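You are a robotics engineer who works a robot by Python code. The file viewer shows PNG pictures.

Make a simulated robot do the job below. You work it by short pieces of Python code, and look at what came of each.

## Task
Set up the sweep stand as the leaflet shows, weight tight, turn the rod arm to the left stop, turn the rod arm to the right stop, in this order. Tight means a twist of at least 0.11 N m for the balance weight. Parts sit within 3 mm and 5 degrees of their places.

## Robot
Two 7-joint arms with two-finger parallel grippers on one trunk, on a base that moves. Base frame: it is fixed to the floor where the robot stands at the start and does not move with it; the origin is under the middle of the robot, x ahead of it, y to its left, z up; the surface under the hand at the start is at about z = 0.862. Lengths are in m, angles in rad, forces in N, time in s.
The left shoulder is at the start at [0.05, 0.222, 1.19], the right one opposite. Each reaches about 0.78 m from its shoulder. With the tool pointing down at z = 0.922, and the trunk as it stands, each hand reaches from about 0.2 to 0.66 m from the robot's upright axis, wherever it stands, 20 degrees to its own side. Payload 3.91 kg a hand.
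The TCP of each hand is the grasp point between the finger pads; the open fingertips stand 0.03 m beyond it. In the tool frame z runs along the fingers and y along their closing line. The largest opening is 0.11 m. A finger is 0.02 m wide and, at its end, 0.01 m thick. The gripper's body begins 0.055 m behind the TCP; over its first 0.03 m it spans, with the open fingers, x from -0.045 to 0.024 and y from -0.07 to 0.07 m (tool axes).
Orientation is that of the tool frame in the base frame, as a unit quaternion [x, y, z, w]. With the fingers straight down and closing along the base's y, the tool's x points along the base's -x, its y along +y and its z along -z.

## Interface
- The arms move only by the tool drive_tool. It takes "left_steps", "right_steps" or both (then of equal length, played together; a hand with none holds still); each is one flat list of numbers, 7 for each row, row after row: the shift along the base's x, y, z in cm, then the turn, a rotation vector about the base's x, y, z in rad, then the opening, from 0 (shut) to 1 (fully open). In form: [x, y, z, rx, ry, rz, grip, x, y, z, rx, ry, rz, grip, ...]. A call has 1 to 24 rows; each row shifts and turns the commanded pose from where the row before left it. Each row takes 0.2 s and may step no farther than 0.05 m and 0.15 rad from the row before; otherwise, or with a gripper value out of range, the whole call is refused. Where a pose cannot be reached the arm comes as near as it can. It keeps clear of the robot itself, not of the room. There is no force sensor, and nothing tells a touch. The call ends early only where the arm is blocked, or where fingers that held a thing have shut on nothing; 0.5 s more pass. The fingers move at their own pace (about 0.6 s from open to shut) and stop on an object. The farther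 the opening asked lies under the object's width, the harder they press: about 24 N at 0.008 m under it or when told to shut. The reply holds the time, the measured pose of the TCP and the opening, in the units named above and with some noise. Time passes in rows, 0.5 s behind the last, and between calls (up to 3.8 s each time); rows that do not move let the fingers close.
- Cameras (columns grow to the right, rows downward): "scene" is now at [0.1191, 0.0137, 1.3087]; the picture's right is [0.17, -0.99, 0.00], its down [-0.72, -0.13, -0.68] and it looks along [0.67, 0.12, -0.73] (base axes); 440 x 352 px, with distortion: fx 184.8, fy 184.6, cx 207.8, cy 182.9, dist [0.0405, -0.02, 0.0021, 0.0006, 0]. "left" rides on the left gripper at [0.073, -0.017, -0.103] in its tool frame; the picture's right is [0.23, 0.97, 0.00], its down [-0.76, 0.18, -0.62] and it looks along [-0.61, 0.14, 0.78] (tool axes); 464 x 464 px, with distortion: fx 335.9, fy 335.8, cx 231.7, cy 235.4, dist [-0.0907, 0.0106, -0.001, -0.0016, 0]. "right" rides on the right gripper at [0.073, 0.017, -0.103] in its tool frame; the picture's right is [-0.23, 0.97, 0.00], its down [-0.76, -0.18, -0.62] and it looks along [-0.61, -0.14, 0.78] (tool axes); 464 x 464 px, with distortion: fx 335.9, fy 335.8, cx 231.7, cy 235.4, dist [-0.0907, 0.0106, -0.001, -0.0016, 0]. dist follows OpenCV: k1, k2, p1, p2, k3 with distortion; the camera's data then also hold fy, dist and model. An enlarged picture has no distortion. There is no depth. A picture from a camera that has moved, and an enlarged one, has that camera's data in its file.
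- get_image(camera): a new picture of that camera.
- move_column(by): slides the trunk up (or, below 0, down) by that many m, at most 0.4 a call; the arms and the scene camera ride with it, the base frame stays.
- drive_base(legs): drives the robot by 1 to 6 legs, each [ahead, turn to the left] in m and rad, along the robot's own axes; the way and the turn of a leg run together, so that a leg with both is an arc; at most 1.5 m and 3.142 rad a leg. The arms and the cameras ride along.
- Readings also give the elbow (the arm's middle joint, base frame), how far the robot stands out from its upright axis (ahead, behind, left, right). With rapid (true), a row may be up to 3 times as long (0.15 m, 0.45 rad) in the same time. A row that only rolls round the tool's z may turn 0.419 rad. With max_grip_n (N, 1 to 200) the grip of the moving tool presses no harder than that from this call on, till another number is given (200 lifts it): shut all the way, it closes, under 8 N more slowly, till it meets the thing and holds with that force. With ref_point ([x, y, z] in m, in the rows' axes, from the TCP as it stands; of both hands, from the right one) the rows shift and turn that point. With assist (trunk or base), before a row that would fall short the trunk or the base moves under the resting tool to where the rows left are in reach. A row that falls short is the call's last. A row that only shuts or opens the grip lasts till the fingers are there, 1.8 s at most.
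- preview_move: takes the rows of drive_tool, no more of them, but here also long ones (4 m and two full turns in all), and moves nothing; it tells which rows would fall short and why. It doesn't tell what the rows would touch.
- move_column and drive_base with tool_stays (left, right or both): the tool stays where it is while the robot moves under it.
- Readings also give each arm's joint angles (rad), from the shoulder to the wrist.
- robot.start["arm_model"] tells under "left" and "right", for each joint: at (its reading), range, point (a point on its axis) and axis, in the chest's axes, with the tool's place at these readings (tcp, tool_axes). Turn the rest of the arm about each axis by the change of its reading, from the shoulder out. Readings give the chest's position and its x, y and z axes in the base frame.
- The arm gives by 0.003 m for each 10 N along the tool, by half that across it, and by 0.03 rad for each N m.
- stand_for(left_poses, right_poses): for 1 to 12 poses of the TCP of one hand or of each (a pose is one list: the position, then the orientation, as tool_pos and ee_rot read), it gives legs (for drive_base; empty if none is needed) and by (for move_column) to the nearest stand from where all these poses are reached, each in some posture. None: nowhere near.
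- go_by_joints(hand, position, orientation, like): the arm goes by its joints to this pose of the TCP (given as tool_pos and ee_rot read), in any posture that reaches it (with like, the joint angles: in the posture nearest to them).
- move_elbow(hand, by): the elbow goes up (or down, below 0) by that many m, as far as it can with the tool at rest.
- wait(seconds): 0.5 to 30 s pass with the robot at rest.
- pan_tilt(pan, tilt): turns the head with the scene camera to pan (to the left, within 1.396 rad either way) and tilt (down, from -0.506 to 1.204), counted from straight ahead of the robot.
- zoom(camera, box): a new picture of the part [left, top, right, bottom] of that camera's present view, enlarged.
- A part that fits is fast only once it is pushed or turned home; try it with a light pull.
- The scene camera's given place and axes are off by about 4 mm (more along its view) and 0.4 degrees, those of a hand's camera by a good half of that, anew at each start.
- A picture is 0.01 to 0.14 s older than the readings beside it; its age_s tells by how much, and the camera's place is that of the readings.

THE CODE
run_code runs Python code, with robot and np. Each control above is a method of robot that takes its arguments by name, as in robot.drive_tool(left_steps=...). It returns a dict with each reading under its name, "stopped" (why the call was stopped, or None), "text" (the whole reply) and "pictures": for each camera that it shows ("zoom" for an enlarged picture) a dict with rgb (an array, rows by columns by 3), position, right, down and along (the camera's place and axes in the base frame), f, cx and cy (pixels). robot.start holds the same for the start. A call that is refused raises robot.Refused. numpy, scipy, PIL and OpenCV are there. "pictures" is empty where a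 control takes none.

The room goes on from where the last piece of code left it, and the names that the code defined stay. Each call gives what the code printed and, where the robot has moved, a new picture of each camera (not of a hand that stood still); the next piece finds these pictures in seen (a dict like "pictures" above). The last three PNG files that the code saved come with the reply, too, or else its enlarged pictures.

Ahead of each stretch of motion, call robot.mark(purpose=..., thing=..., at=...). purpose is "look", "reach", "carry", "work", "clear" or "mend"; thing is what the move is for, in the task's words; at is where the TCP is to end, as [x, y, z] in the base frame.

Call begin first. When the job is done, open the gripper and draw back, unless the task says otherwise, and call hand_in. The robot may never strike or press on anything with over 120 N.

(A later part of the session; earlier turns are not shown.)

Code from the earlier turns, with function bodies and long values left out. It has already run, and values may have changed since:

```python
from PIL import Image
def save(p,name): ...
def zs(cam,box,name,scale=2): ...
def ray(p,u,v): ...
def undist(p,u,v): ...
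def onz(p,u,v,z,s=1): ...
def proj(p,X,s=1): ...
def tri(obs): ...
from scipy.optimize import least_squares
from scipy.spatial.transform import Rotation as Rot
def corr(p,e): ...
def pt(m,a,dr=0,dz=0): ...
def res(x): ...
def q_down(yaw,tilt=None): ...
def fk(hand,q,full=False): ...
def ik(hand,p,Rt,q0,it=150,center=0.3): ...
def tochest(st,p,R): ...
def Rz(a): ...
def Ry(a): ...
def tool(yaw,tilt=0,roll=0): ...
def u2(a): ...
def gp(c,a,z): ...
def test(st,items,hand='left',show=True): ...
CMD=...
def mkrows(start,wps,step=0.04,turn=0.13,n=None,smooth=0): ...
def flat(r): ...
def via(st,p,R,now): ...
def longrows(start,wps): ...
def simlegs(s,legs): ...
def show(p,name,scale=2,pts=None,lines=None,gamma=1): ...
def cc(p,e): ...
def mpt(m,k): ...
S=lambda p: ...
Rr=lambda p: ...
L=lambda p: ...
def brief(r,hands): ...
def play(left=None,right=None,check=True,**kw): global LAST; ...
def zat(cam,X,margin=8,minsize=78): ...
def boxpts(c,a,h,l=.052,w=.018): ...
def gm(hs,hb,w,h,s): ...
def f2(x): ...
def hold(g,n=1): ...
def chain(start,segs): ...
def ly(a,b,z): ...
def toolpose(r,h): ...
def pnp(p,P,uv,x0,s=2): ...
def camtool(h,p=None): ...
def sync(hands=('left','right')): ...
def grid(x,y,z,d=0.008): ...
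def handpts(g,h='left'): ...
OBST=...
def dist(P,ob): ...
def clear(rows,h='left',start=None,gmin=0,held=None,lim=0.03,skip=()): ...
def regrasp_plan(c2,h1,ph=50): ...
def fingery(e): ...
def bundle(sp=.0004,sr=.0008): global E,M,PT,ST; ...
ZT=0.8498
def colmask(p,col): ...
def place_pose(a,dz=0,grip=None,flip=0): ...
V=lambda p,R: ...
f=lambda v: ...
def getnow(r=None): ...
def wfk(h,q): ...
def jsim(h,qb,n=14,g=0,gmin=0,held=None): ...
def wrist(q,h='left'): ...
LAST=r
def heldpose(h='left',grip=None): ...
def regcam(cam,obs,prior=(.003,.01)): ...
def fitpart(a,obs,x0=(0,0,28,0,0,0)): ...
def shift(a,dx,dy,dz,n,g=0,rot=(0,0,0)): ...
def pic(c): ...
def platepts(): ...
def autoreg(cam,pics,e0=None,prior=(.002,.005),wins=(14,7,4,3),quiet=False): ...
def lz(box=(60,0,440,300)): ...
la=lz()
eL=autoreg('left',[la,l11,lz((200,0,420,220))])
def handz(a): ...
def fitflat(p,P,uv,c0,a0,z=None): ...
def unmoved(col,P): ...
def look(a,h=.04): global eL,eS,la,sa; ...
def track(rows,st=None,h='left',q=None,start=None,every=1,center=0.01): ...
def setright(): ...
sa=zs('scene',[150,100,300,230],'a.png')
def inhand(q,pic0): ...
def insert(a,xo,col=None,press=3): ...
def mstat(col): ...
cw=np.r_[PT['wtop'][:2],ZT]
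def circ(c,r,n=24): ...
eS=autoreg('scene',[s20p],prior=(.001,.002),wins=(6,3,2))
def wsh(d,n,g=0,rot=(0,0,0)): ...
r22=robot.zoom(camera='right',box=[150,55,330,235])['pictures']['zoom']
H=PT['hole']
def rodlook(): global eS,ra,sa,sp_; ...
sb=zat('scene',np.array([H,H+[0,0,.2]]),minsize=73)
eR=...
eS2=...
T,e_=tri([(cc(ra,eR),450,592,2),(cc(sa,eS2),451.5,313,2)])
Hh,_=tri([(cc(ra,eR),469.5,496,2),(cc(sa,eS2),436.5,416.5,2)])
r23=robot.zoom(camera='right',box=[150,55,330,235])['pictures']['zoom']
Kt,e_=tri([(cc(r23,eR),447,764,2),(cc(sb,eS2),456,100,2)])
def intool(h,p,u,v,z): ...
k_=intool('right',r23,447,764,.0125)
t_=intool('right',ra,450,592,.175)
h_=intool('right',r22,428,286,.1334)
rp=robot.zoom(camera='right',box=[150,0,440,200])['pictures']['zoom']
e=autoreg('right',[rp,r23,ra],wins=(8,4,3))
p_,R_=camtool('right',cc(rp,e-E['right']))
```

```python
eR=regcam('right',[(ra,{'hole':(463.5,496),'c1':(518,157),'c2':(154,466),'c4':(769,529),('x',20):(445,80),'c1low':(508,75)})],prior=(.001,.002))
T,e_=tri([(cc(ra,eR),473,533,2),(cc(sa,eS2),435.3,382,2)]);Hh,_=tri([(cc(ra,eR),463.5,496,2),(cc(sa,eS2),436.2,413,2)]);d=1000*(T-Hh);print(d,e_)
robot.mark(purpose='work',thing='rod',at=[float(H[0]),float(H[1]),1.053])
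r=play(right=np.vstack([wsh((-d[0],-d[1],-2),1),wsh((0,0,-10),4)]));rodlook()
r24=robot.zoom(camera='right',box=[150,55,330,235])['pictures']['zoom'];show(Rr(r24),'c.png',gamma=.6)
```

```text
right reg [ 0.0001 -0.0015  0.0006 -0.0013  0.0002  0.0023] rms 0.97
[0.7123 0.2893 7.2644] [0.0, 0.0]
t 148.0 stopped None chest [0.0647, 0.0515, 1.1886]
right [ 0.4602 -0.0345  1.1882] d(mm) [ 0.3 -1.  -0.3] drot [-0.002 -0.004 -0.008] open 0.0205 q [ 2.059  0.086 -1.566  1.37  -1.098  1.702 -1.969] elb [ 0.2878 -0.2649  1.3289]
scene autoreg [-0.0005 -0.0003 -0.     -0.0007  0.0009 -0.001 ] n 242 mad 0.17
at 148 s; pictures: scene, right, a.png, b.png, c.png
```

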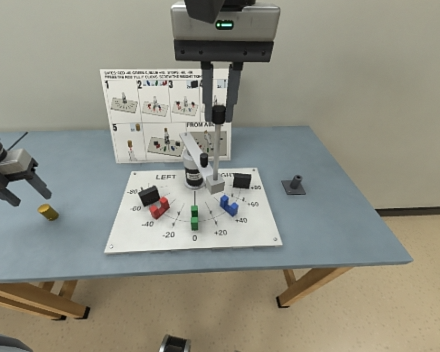

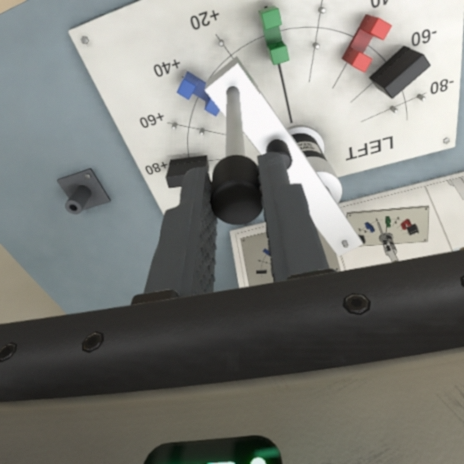

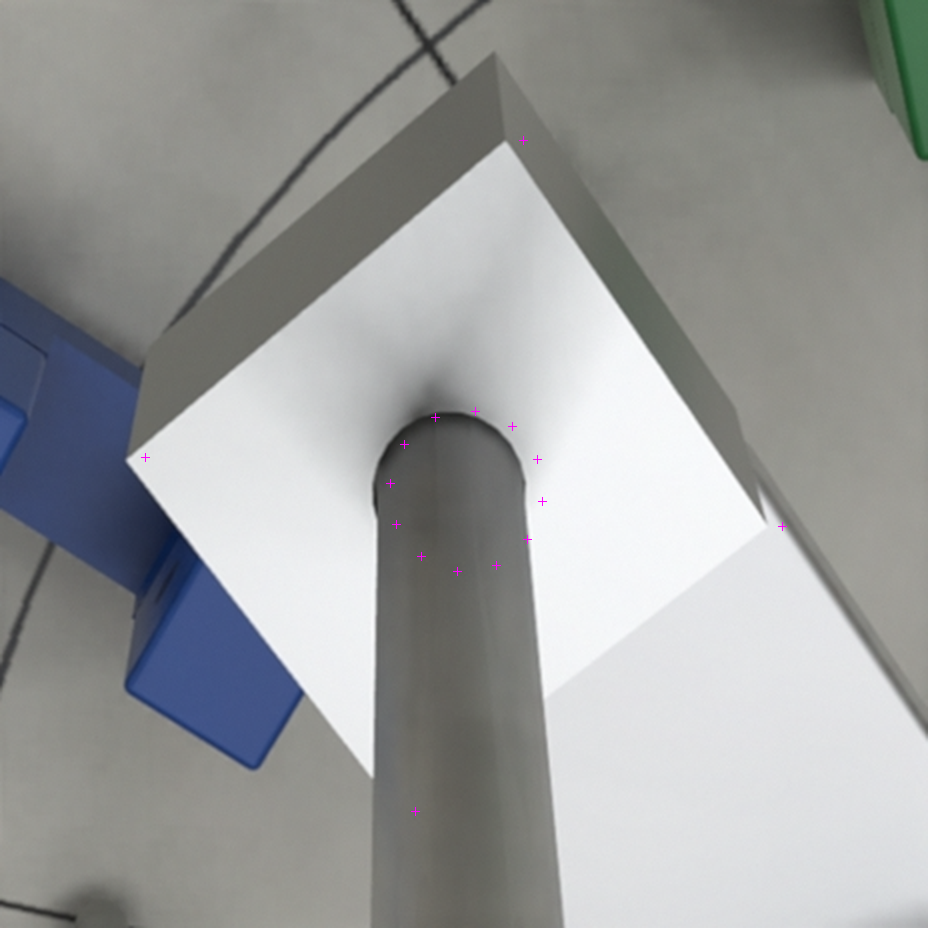

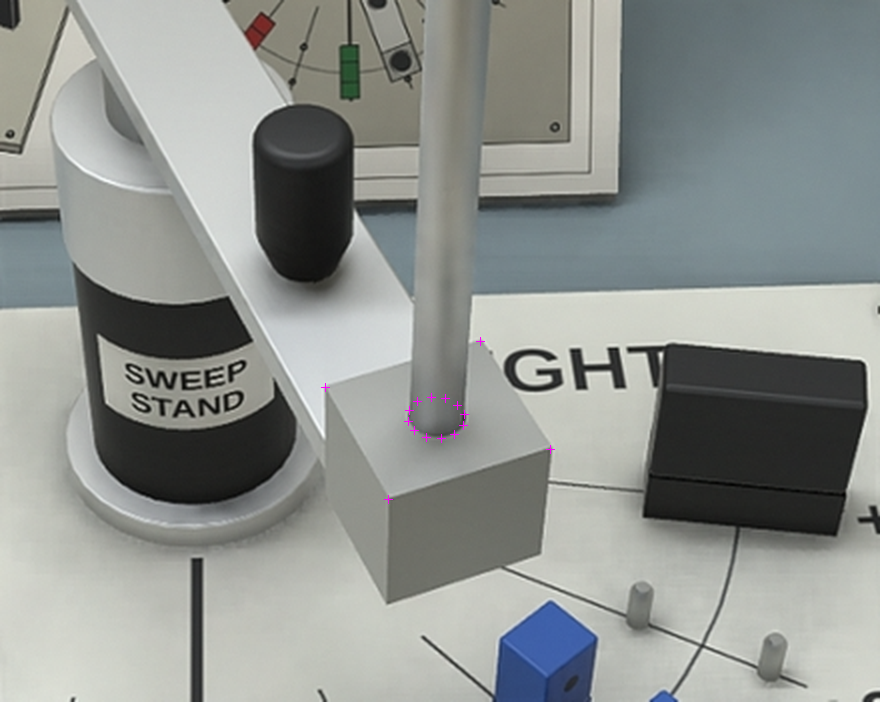

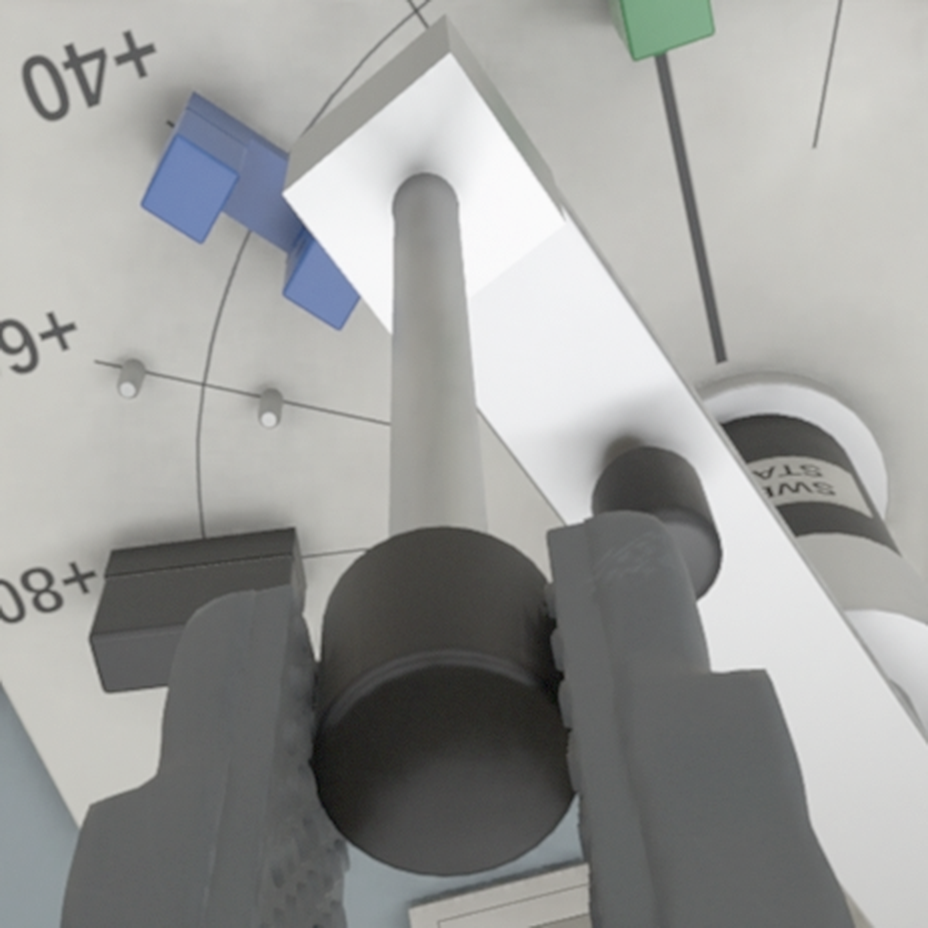

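```python
r=play(right=np.vstack([wsh((0,0,-30),5),wsh((0,0,-95),10)]))
def knoblook(n1='a.png',n2='b.png'):
    global sa,eS,rk
    sp_=robot.zoom(camera='scene',box=[138,155,262,254])['pictures']['zoom'];eS=autoreg('scene',[sp_],prior=(.001,.002),wins=(6,3,2),quiet=True)
    sa=robot.zoom(camera='scene',box=[180,145,253,203])['pictures']['zoom'];show(cc(sa,eS),n1,pts=np.vstack([circ(H,.011,12)[4:9],PT['c1'],PT['c2'],PT['c4']]),gamma=.7)
    rk=robot.zoom(camera='right',box=[150,85,330,265])['pictures']['zoom'];show(Rr(rk),n2,gamma=.6)
knoblook()
```

```text
t 151.4 stopped None chest [0.0647, 0.0515, 1.1884]
right [ 0.4608 -0.0344  1.0639] d(mm) [ 0.9 -0.9  0.4] drot [-0.002 -0.004 -0.008] open 0.0205 q [ 1.89   0.115 -1.73   1.559 -1.251  1.452 -1.885] elb [ 0.3064 -0.2782  1.2805]
at 151 s; pictures: scene, right, a.png, b.png
```

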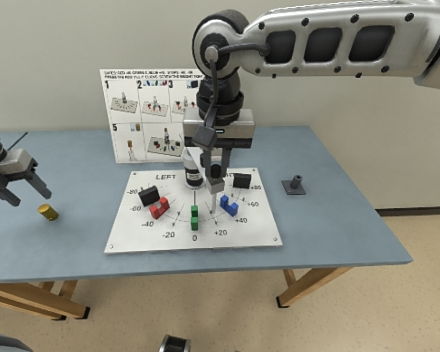

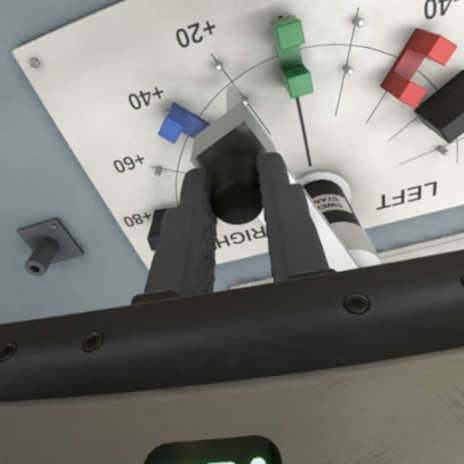

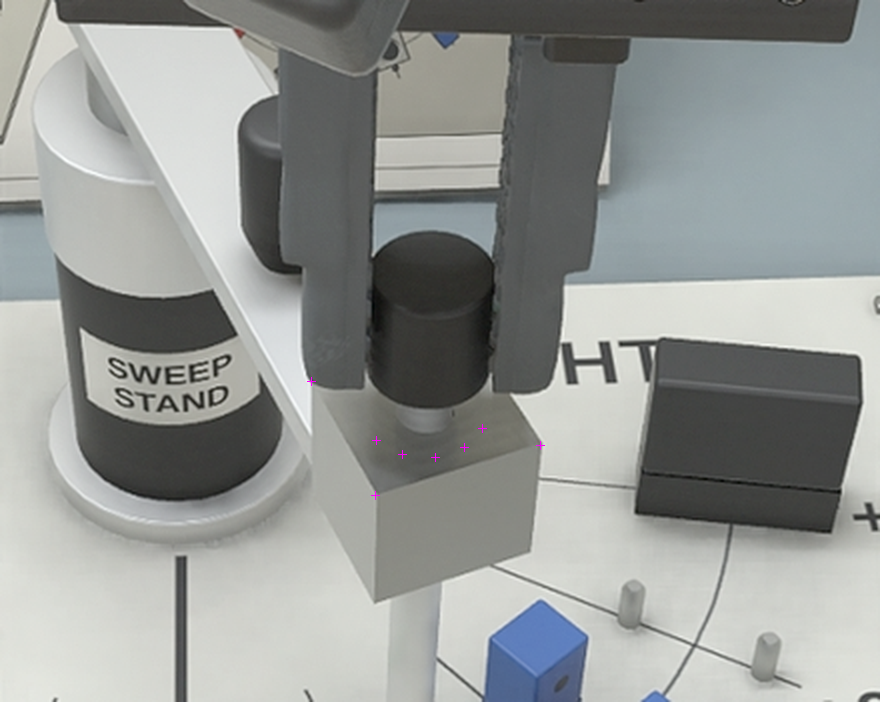

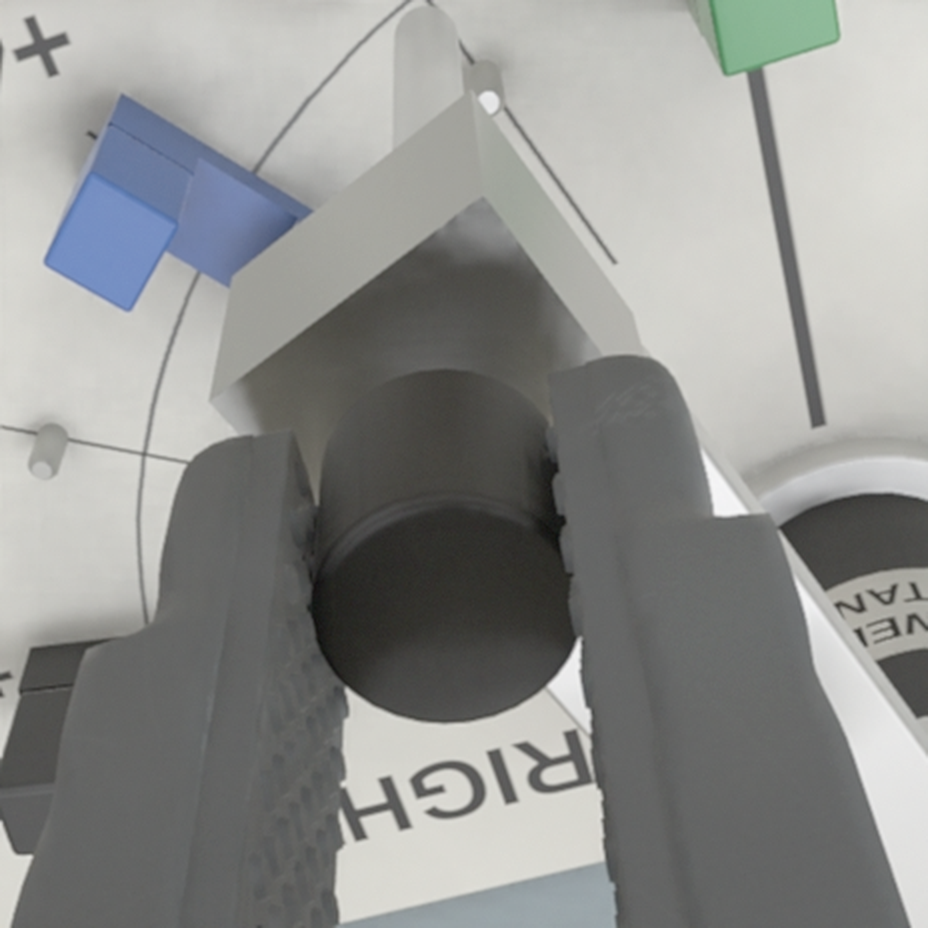

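```python
r=play(right=np.vstack([wsh((0,0,-17),6),hold(0)]));knoblook()
```

```text
t 152.9 stopped None chest [0.0641, 0.0516, 1.1886]
right [ 0.4604 -0.034   1.0525] d(mm) [ 0.5 -0.5  6. ] drot [-0.004 -0.006 -0.008] open 0.0205 q [ 1.869  0.112 -1.744  1.564 -1.271  1.435 -1.878] elb [ 0.3085 -0.2804  1.2715]
at 153 s; pictures: scene, right, a.png, b.png
```

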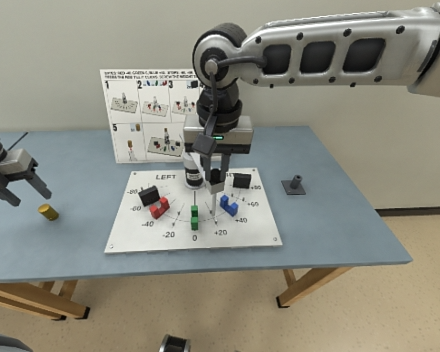

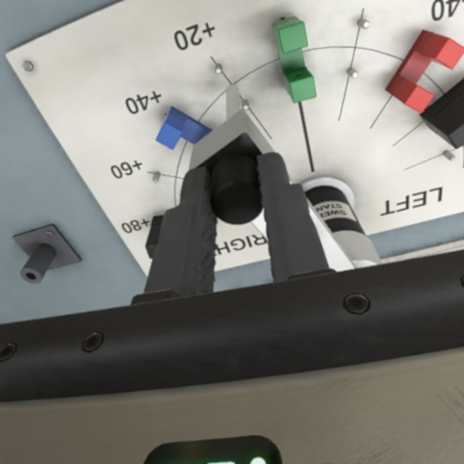

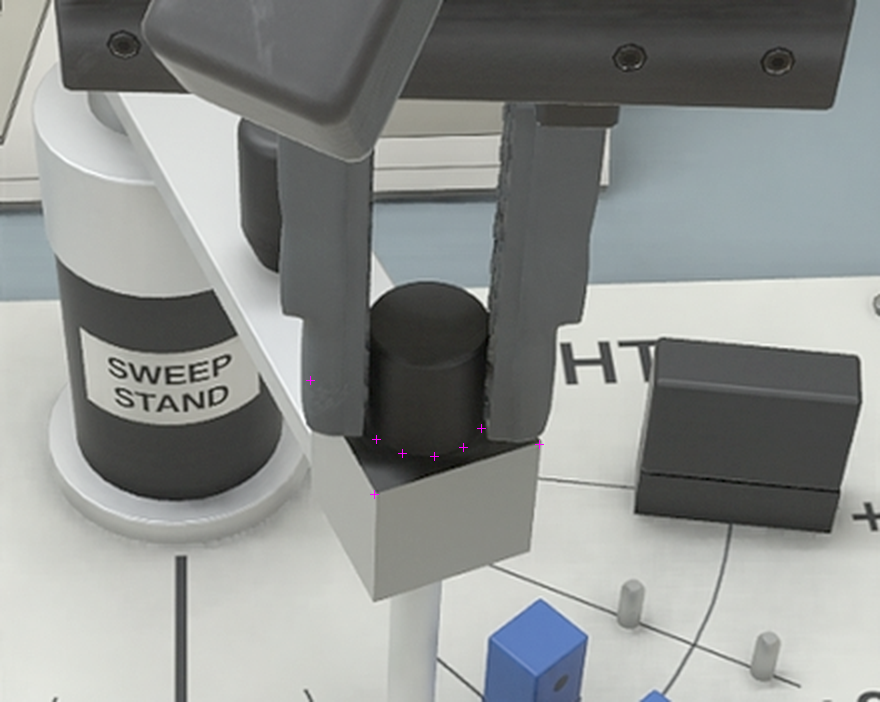

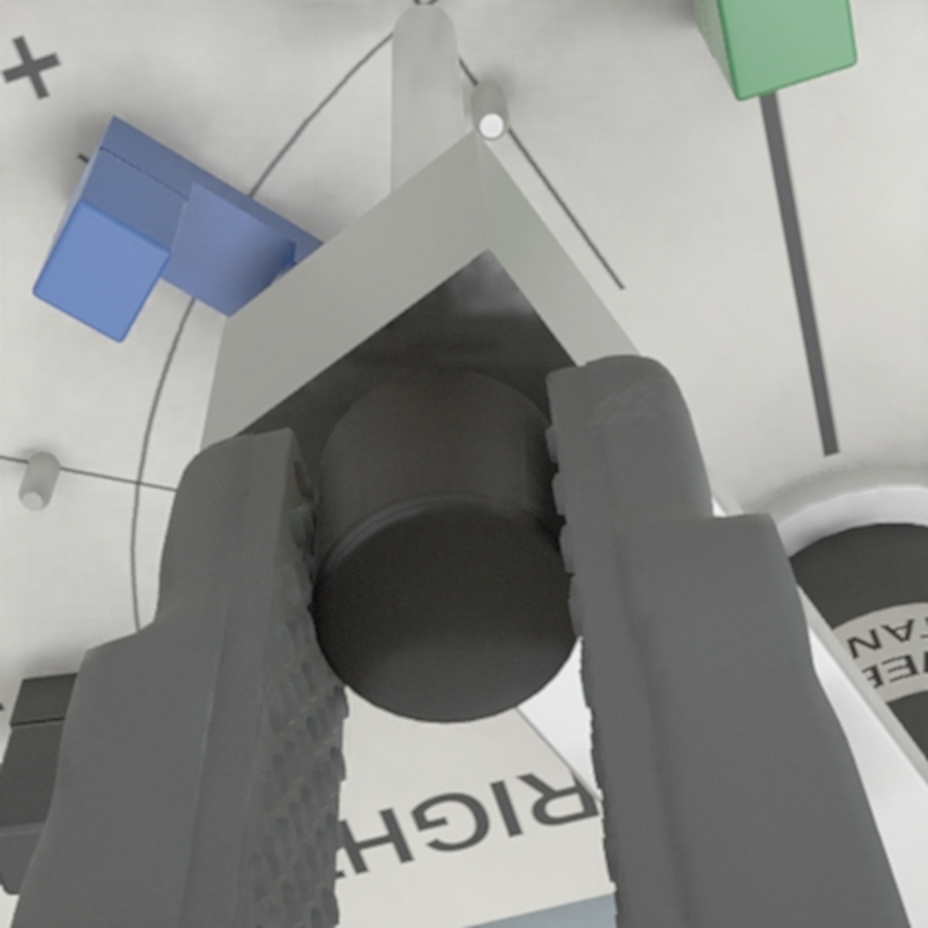

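```python
sa0,rk0=sa,rk
r=play(right=np.vstack([wsh((0,0,7.8),3),hold(0)]));knoblook()
def edge(p,x0,x1,y0,y1):
    g=np.asarray(p['rgb']).astype(float).mean(2)[y0:y1,x0:x1].mean(1);d=np.abs(np.diff(g));j=d.argmax();w=d[max(0,j-2):j+3];return y0+(w@np.arange(max(0,j-2),max(0,j-2)+len(w)))/w.sum()
for p in(sa0,sa): print('knob top',edge(p,211,219,128,148),'block bottom',edge(p,235,245,275,292))
```

```text
t 153.8 stopped None chest [0.0651, 0.0515, 1.1881]
right [ 0.4604 -0.0339  1.0525] d(mm) [ 0.5 -0.4 -1.8] drot [-0.004 -0.004 -0.008] open 0.0205 q [ 1.871  0.113 -1.742  1.567 -1.269  1.436 -1.876] elb [ 0.3087 -0.2772  1.2743]
knob top 139.4555004377006 block bottom 283.1491618200479
knob top 139.47107142857143 block bottom 283.1301775147929
at 154 s; pictures: scene, a.png, b.png
```

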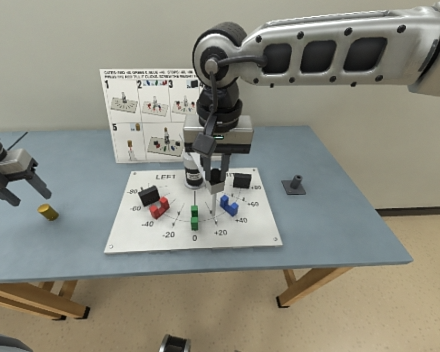

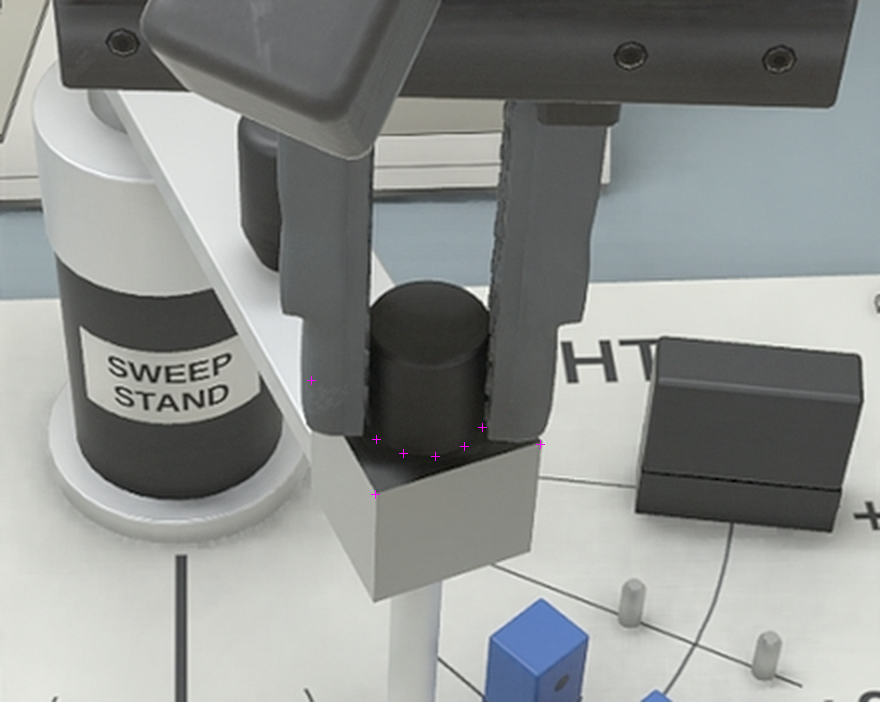

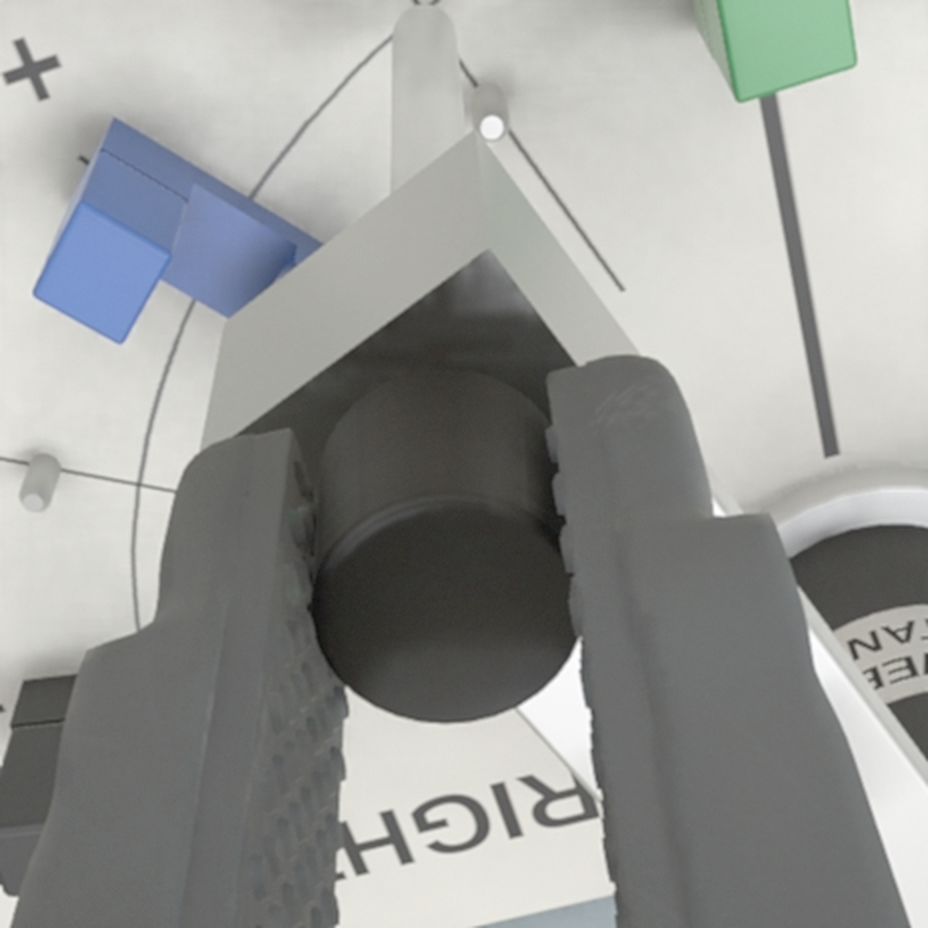

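```python
robot.mark(purpose='clear',thing='rod',at=[.42,-.34,1.13])
rows=np.vstack([wsh((0,0,-1.8),1),hold(.42),wsh((0,0,40),2,.42)]);st=[CMD['right'][0]+[0,0,.0382],CMD['right'][1],.42]
rows=np.vstack([rows,mkrows(st,[([.455,-.07,1.125],tool(-12),.42),([.42,-.34,1.13],tool(-25),.42)],step=.04,smooth=1)])
r=play(right=rows);setright()
OBST['rodknob']=(np.r_[H[:2],1.0196],0,(.022,.022,.022));OBST['rodshaft']=(np.r_[H[:2],.875],0,(.01,.01,.12))
WP=np.vstack([circ(cw+[0,0,.0444],.013,12),circ(cw,.013,12)])
l25=zat('left',WP,margin=10);show(L(l25),'a.png',pts=WP)
sp_=robot.zoom(camera='scene',box=[138,155,262,254])['pictures']['zoom'];eS=autoreg('scene',[sp_],prior=(.001,.002),wins=(6,3,2));show(cc(sp_,eS),'b.png')
s25=zat('scene',[PT['studtop']+[0,0,-.02]],minsize=73);eS25=eS;show(cc(s25,eS),'c.png',pts=[PT['studtop'],PT['studtop']-[0,0,.01],PT['handle'],pt(M,20,-.2069,.14)])
print(PT['studtop'],pt(M,20,-.2069,.14),pt(M,20,0))
```

```text
t 157.2 stopped None chest [0.0649, 0.0516, 1.1883]
right [ 0.4216 -0.3415  1.1321] d(mm) [ 1.6 -1.5  2.1] drot [ 0.002 -0.    -0.003] open 0.0467 q [ 2.019  0.866 -1.766  1.609 -1.278  1.707 -2.292] elb [ 0.1511 -0.4362  1.276 ]
scene autoreg [-0.0004 -0.0003  0.0001 -0.0006  0.0006 -0.001 ] n 223 mad 0.18
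[0.6609 0.0163 1.0123] [0.6606 0.0162 1.0019] [ 0.4597 -0.0334  0.8619]
at 157 s; pictures: scene, right, a.png, b.png, c.png
```

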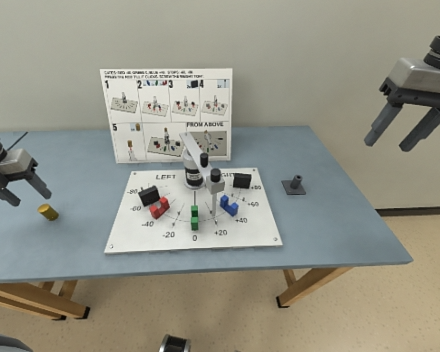

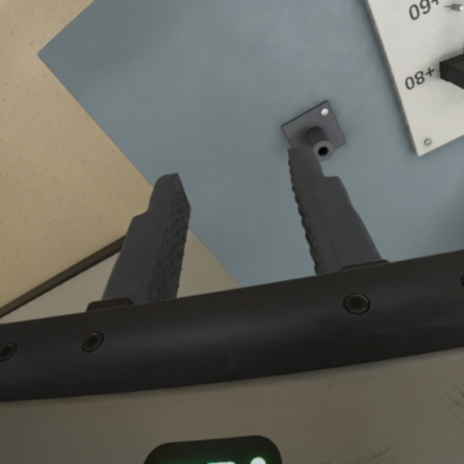

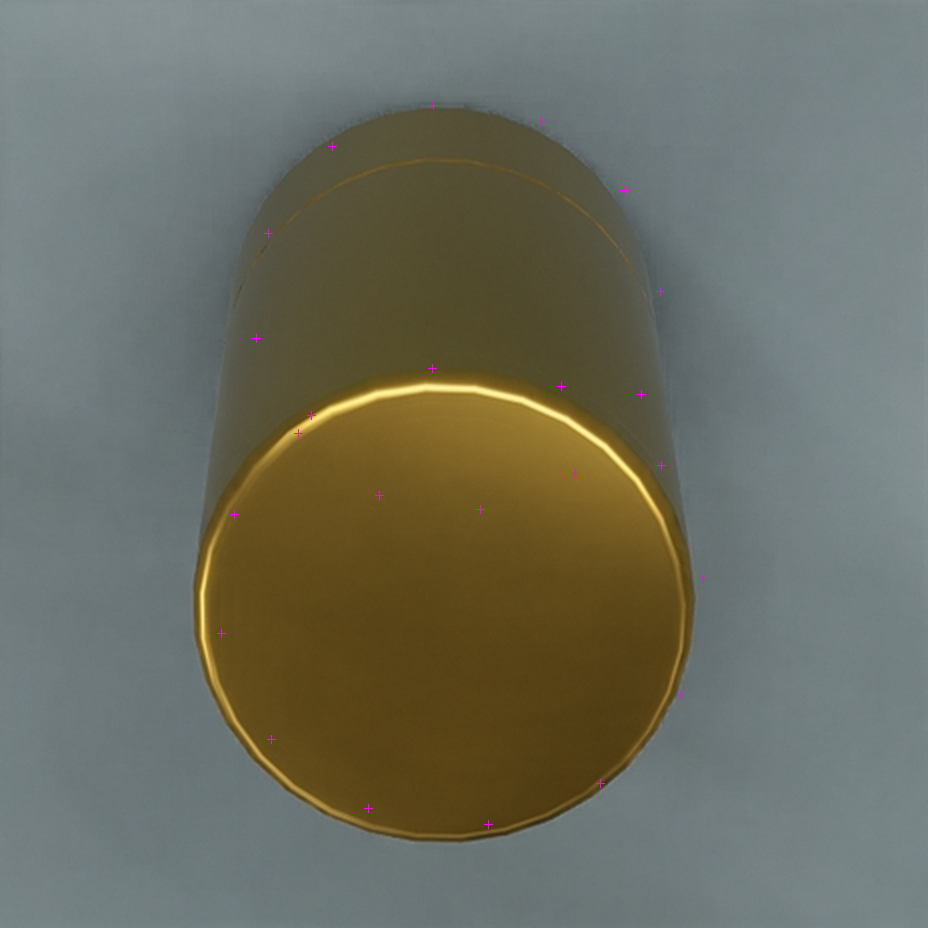

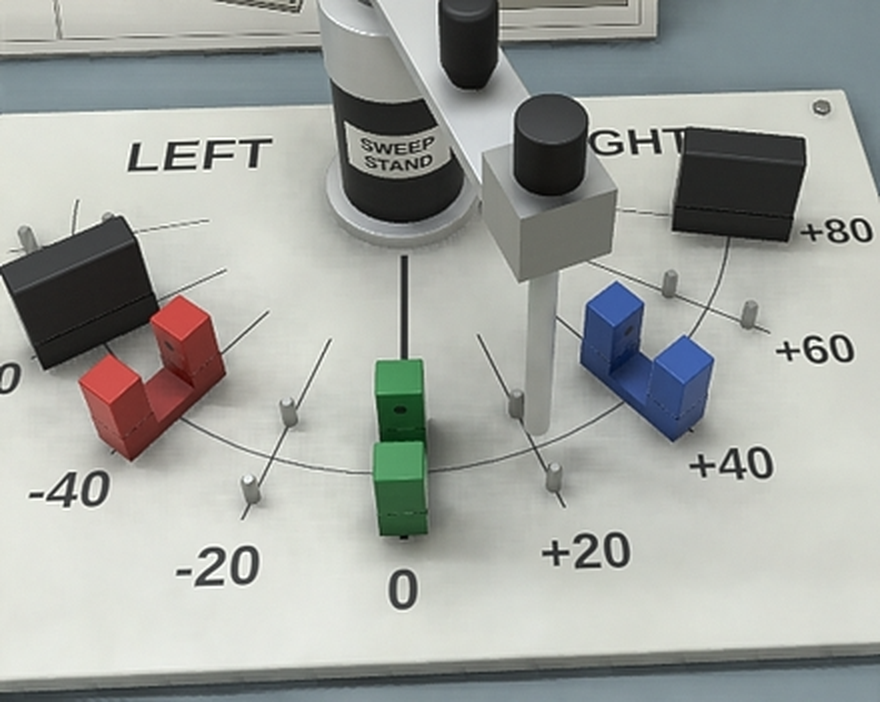

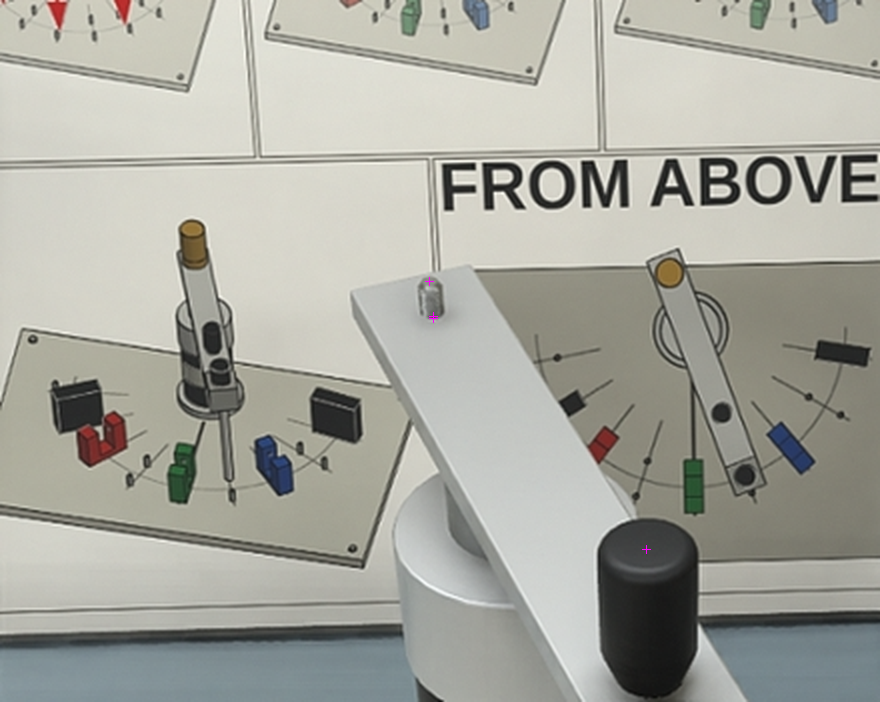

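```python
def fitcyl(p,bot,top,c0,r0=.0133,h0=.0435,zs_=.0005,hs=.002,rs=.001):
    def f(x): return np.r_[[(np.linalg.norm(onz(p,u,v,x[2],2)[:2]-x[:2])-x[3])/.0001 for u,v in bot],[(np.linalg.norm(onz(p,u,v,x[2]+x[4],2)[:2]-x[:2])-x[3])/.0001 for u,v in top],(x[2]-c0[2])/zs_,(x[4]-h0)/hs,(x[3]-r0)/rs]
    s=least_squares(f,np.r_[c0,r0,h0],x_scale=.001);print('cyl',s.x,s.fun.round(1));return s.x
x=fitcyl(L(l25),[(445,107),(332,143),(560,142),(270,197),(622,207)],[(194,600),(694,600),(445,842),(262,764),(629,765)],cw)
pc_,_=camtool('left',l25);print(pc_,LAST['left_tool_pos'],CMD['left'][0])
d=1000*(x[:2]-pc_[:2]);dz=1000*(ZT+.046-(pc_[2]+LAST['left_tool_pos'][2])/2);print(d,dz)
Rm=Rot.from_matrix([camtool('left',l25)[1],toolpose(LAST,'left')[1]]).mean();rv=np.degrees((Rot.from_matrix(tool(190))*Rm.inv()).as_rotvec());rv[2]=0;print(rv)
robot.mark(purpose='reach',thing='balance weight',at=[float(x[0]),float(x[1]),ZT+.046])
r=play(np.vstack([wsh((d[0],d[1],-28),3,.52,rot=rv),wsh((0,0,dz+28),5,.52)]))
l26=robot.zoom(camera='left',box=[150,100,320,270])['pictures']['zoom'];show(L(l26),'a.png')
```

```text
cyl [0.5406 0.4121 0.8498 0.0134 0.044 ] [ 0.5 -1.5  0.5  0.9 -0.2  0.4 -0.4  0.5 -0.8  0.1  0.   0.3  0.1]
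[0.5402 0.4134 0.9616] [0.5406, 0.4127, 0.9614] [0.5416 0.4116 0.9608]
[ 0.3716 -1.3173] -65.7149327687343
[0.2127 0.0401 0.    ]
t 159.3 stopped None chest [0.0647, 0.0515, 1.1883]
left [0.5391 0.4107 0.8953] d(mm) [-2.8  0.4  0.2] drot [-0.01  -0.001  0.002] open 0.0575 q [ 1.567  1.588 -1.911  1.752 -1.632  1.229  0.679] elb [0.2917 0.5238 1.1828]
at 159 s; pictures: scene, left, a.png
```

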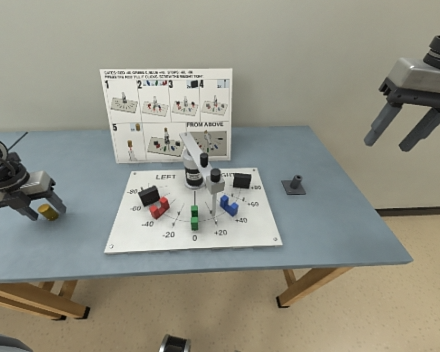

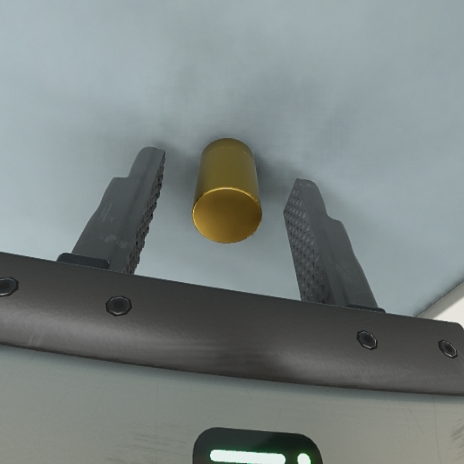

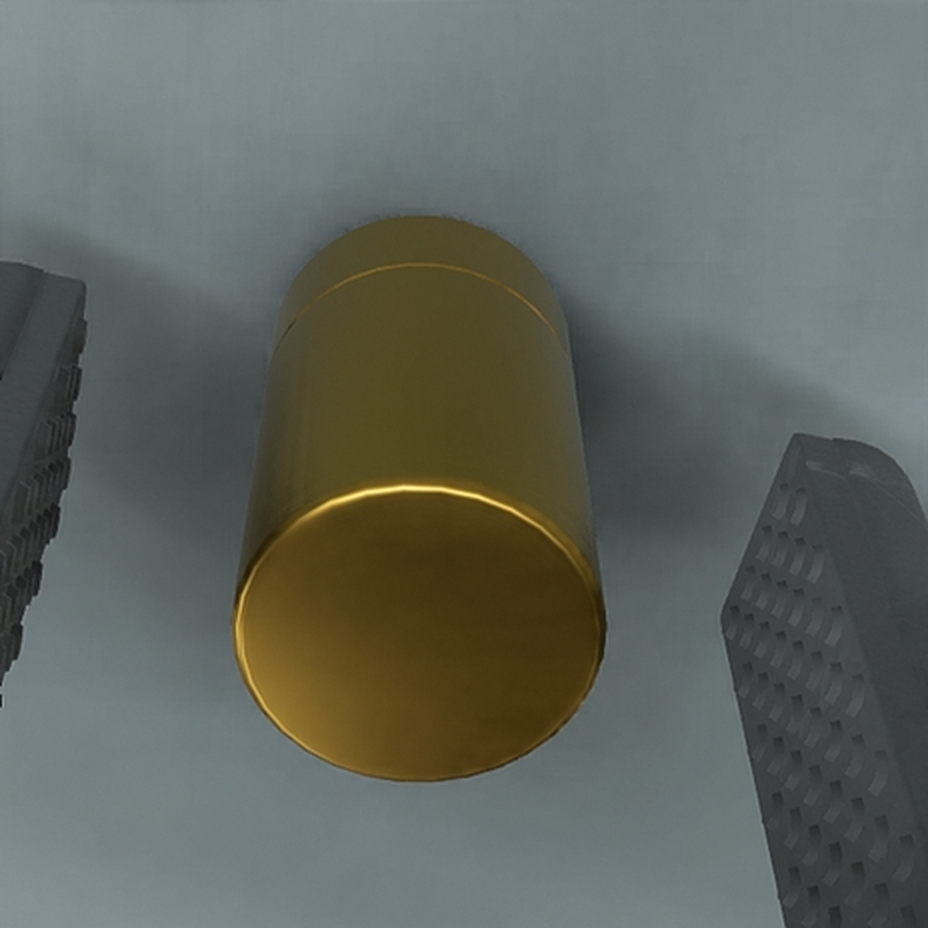

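```python
x=fitcyl(L(l26),[(420,216),(330,243),(515,248),(295,279),(550,287)],[(232,625),(607,628),(420,782),(284,730),(553,736)],cw,r0=.0134,h0=.044,hs=.0005,rs=.0002)
pc_,Rc_=camtool('left',l26);d=1000*(x[:2]-(pc_+Rc_[:,2]*.02)[:2]);print(d,Rc_[:,2])
rows=[hold(0)]
if np.abs(d).max()>.5: rows=[wsh((d[0],d[1],0),1,.52,rot=(.3,0,0)),hold(.52)]+rows
r=play(np.vstack(rows),max_grip_n=12)
l27=robot.zoom(camera='left',box=[150,100,320,270])['pictures']['zoom'];show(L(l27),'a.png')
```

```text
cyl [0.5412 0.4113 0.8498 0.0134 0.0438] [-0.2  1.1 -0.9  0.8 -1.   0.1  0.8  1.  -2.2  0.5 -0.1 -0.4  0. ]
[1.0881 0.5718] [ 0.0004 -0.0051 -1.    ]
t 161.3 stopped None chest [0.0647, 0.0515, 1.1883]
left [0.5423 0.4129 0.8965] d(mm) [-0.7  2.   1.4] drot [-0.007 -0.005  0.006] open 0.0267 q [ 1.566  1.581 -1.911  1.747 -1.637  1.229  0.682] elb [0.2946 0.5204 1.1829]
at 161 s; pictures: scene, left, a.png
```

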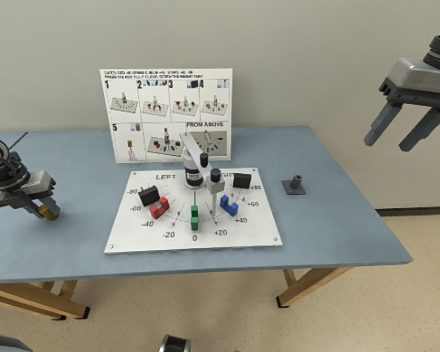

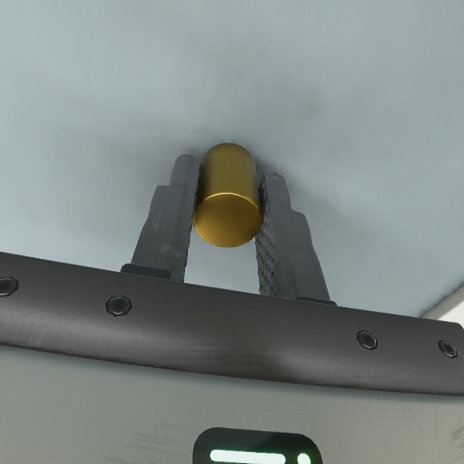

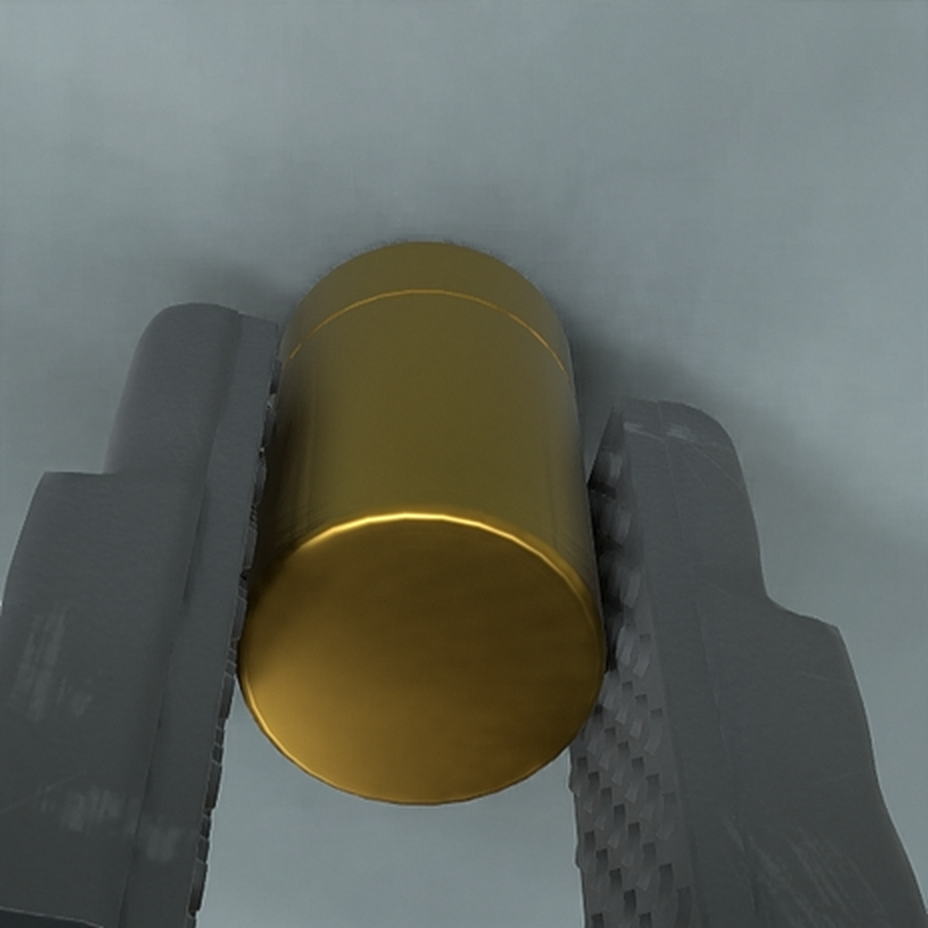

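```python
x=fitcyl(L(l27),[(422,241),(330,272),(515,272),(297,306),(550,307)],[(236,655),(606,655),(422,805),(288,753),(553,760)],cw,r0=.0134,h0=.044,hs=.0005,rs=.0002)
pc_,Rc_=camtool('left',l27);WB=Rc_.T@(x[:3]-pc_);WA=Rc_.T@[0,0,-1];print(WB,WA)
del OBST['weight'];NOW=getnow()
ST_=np.array([.6606,.0169,1.0123]);ZA=1.0038
Rs=tool(280);psd=ST_-Rs@WB;heldw=grid((-.013,.013),(-.013,.013),(0,.046))
p0,R0=CMD['left'][:2]
rows=chain(CMD['left'],[([(p0+[0,0,.03],R0,0)],dict(n=3)),([(p0+[.01,-.04,.11],tool(200),0),([.61,.19,1.10],tool(245),0),(psd+[-.004,.025,.048],tool(276),0)],dict(step=.034,smooth=1)),([(psd+[0,0,.038],Rs,0)],dict(n=2))])
print(len(rows));clear(rows,gmin=.24,held=heldw,lim=.04);q=track(rows,every=5)
st=[psd,Rs,0];rr=wsh((0,0,-8),24,rot=(0,0,-315));clear(rr,start=st,gmin=.42,lim=.06);track(rr,q=q,start=st,every=6)
robot.mark(purpose='carry',thing='balance weight',at=list(psd))
r=play(rows)
def studlook():
    global la,sa,eS,eL
    la=robot.zoom(camera='left',box=[150,100,320,270])['pictures']['zoom'];p,R=camtool('left',la);eL=E['left']
    show(L(la),'a.png',pts=np.vstack([ST_,ST_-[0,0,.0085],circ(p+R@WB,.0134,12)]))
    sp_=robot.zoom(camera='scene',box=[138,155,262,254])['pictures']['zoom'];eS=autoreg('scene',[sp_],prior=(.001,.002),wins=(6,3,2),quiet=True)
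    sa=robot.zoom(camera='scene',box=[150,95,223,153])['pictures']['zoom'];show(cc(sa,eS),'b.png',pts=np.vstack([ST_,circ(p+R@WB,.0134,12)[3:10]]))
    print('by readings',1000*(p+R@WB-ST_),R@WA)
studlook()
```

```text
cyl [0.5413 0.4113 0.8499 0.0135 0.0442] [ 0.4  0.9 -1.8  2.1 -1.  -0.6  0.7  1.6 -3.   0.9  0.2  0.3  0.3]
[-0.0014  0.0005  0.0468] [-0.0032  0.0029  1.    ]
19
clear: {('finger', 'table'): (20, 1), ('held', 'table'): (4, 1)}
5 [ 1.71  1.57 -1.76  1.82 -1.59  1.52  0.88] err 0.000 ext 0.392 dq 0.10 elb [0.3  0.52 1.19]
10 [ 1.82  1.18 -1.66  1.72 -1.46  1.69  1.73] err 0.000 ext 0.413 dq 0.17 elb [0.39 0.46 1.22]
15 [ 1.85  0.67 -1.66  1.33 -1.38  1.7   2.43] err 0.000 ext 0.486 dq 0.12 elb [0.46 0.33 1.25]
19 [ 1.81  0.35 -1.68  0.96 -1.37  1.67  2.68] err 0.000 ext 0.538 dq 0.05 elb [0.47 0.24 1.25]
forearm: {}
clear: {('finger', 'column'): (24, 24), ('finger', 'arm'): (17, 24)}
6 [ 1.73  0.38 -1.66  1.01 -1.43  1.62  1.33] err 0.000 ext 0.532 dq 0.23 elb [0.48 0.24 1.23]
12 [ 1.71  0.38 -1.63  1.01 -1.46  1.63 -0.04] err 0.000 ext 0.531 dq 0.23 elb [0.48 0.24 1.23]
18 [ 1.69  0.38 -1.6   1.02 -1.48  1.64 -1.41] err 0.000 ext 0.531 dq 0.23 elb [0.48 0.24 1.22]
24 [ 1.68  0.38 -1.58  1.02 -1.5   1.65 -2.79] err 0.000 ext 0.531 dq 0.23 elb [0.48 0.24 1.22]
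forearm: {}
t 165.6 stopped None chest [0.0649, 0.0514, 1.1888]
left [0.6591 0.0183 1.097 ] d(mm) [-0.8  0.1 -0.1] drot [-0.005 -0.003  0.004] open 0.0267 q [ 1.796  0.361 -1.658  0.983 -1.393  1.676  2.7  ] elb [0.4732 0.2401 1.2504]
by readings [ 0.1765 -1.0867 38.3638] [ 0.0084 -0.0069 -0.9999]
at 166 s; pictures: scene, left, a.png, b.png
```

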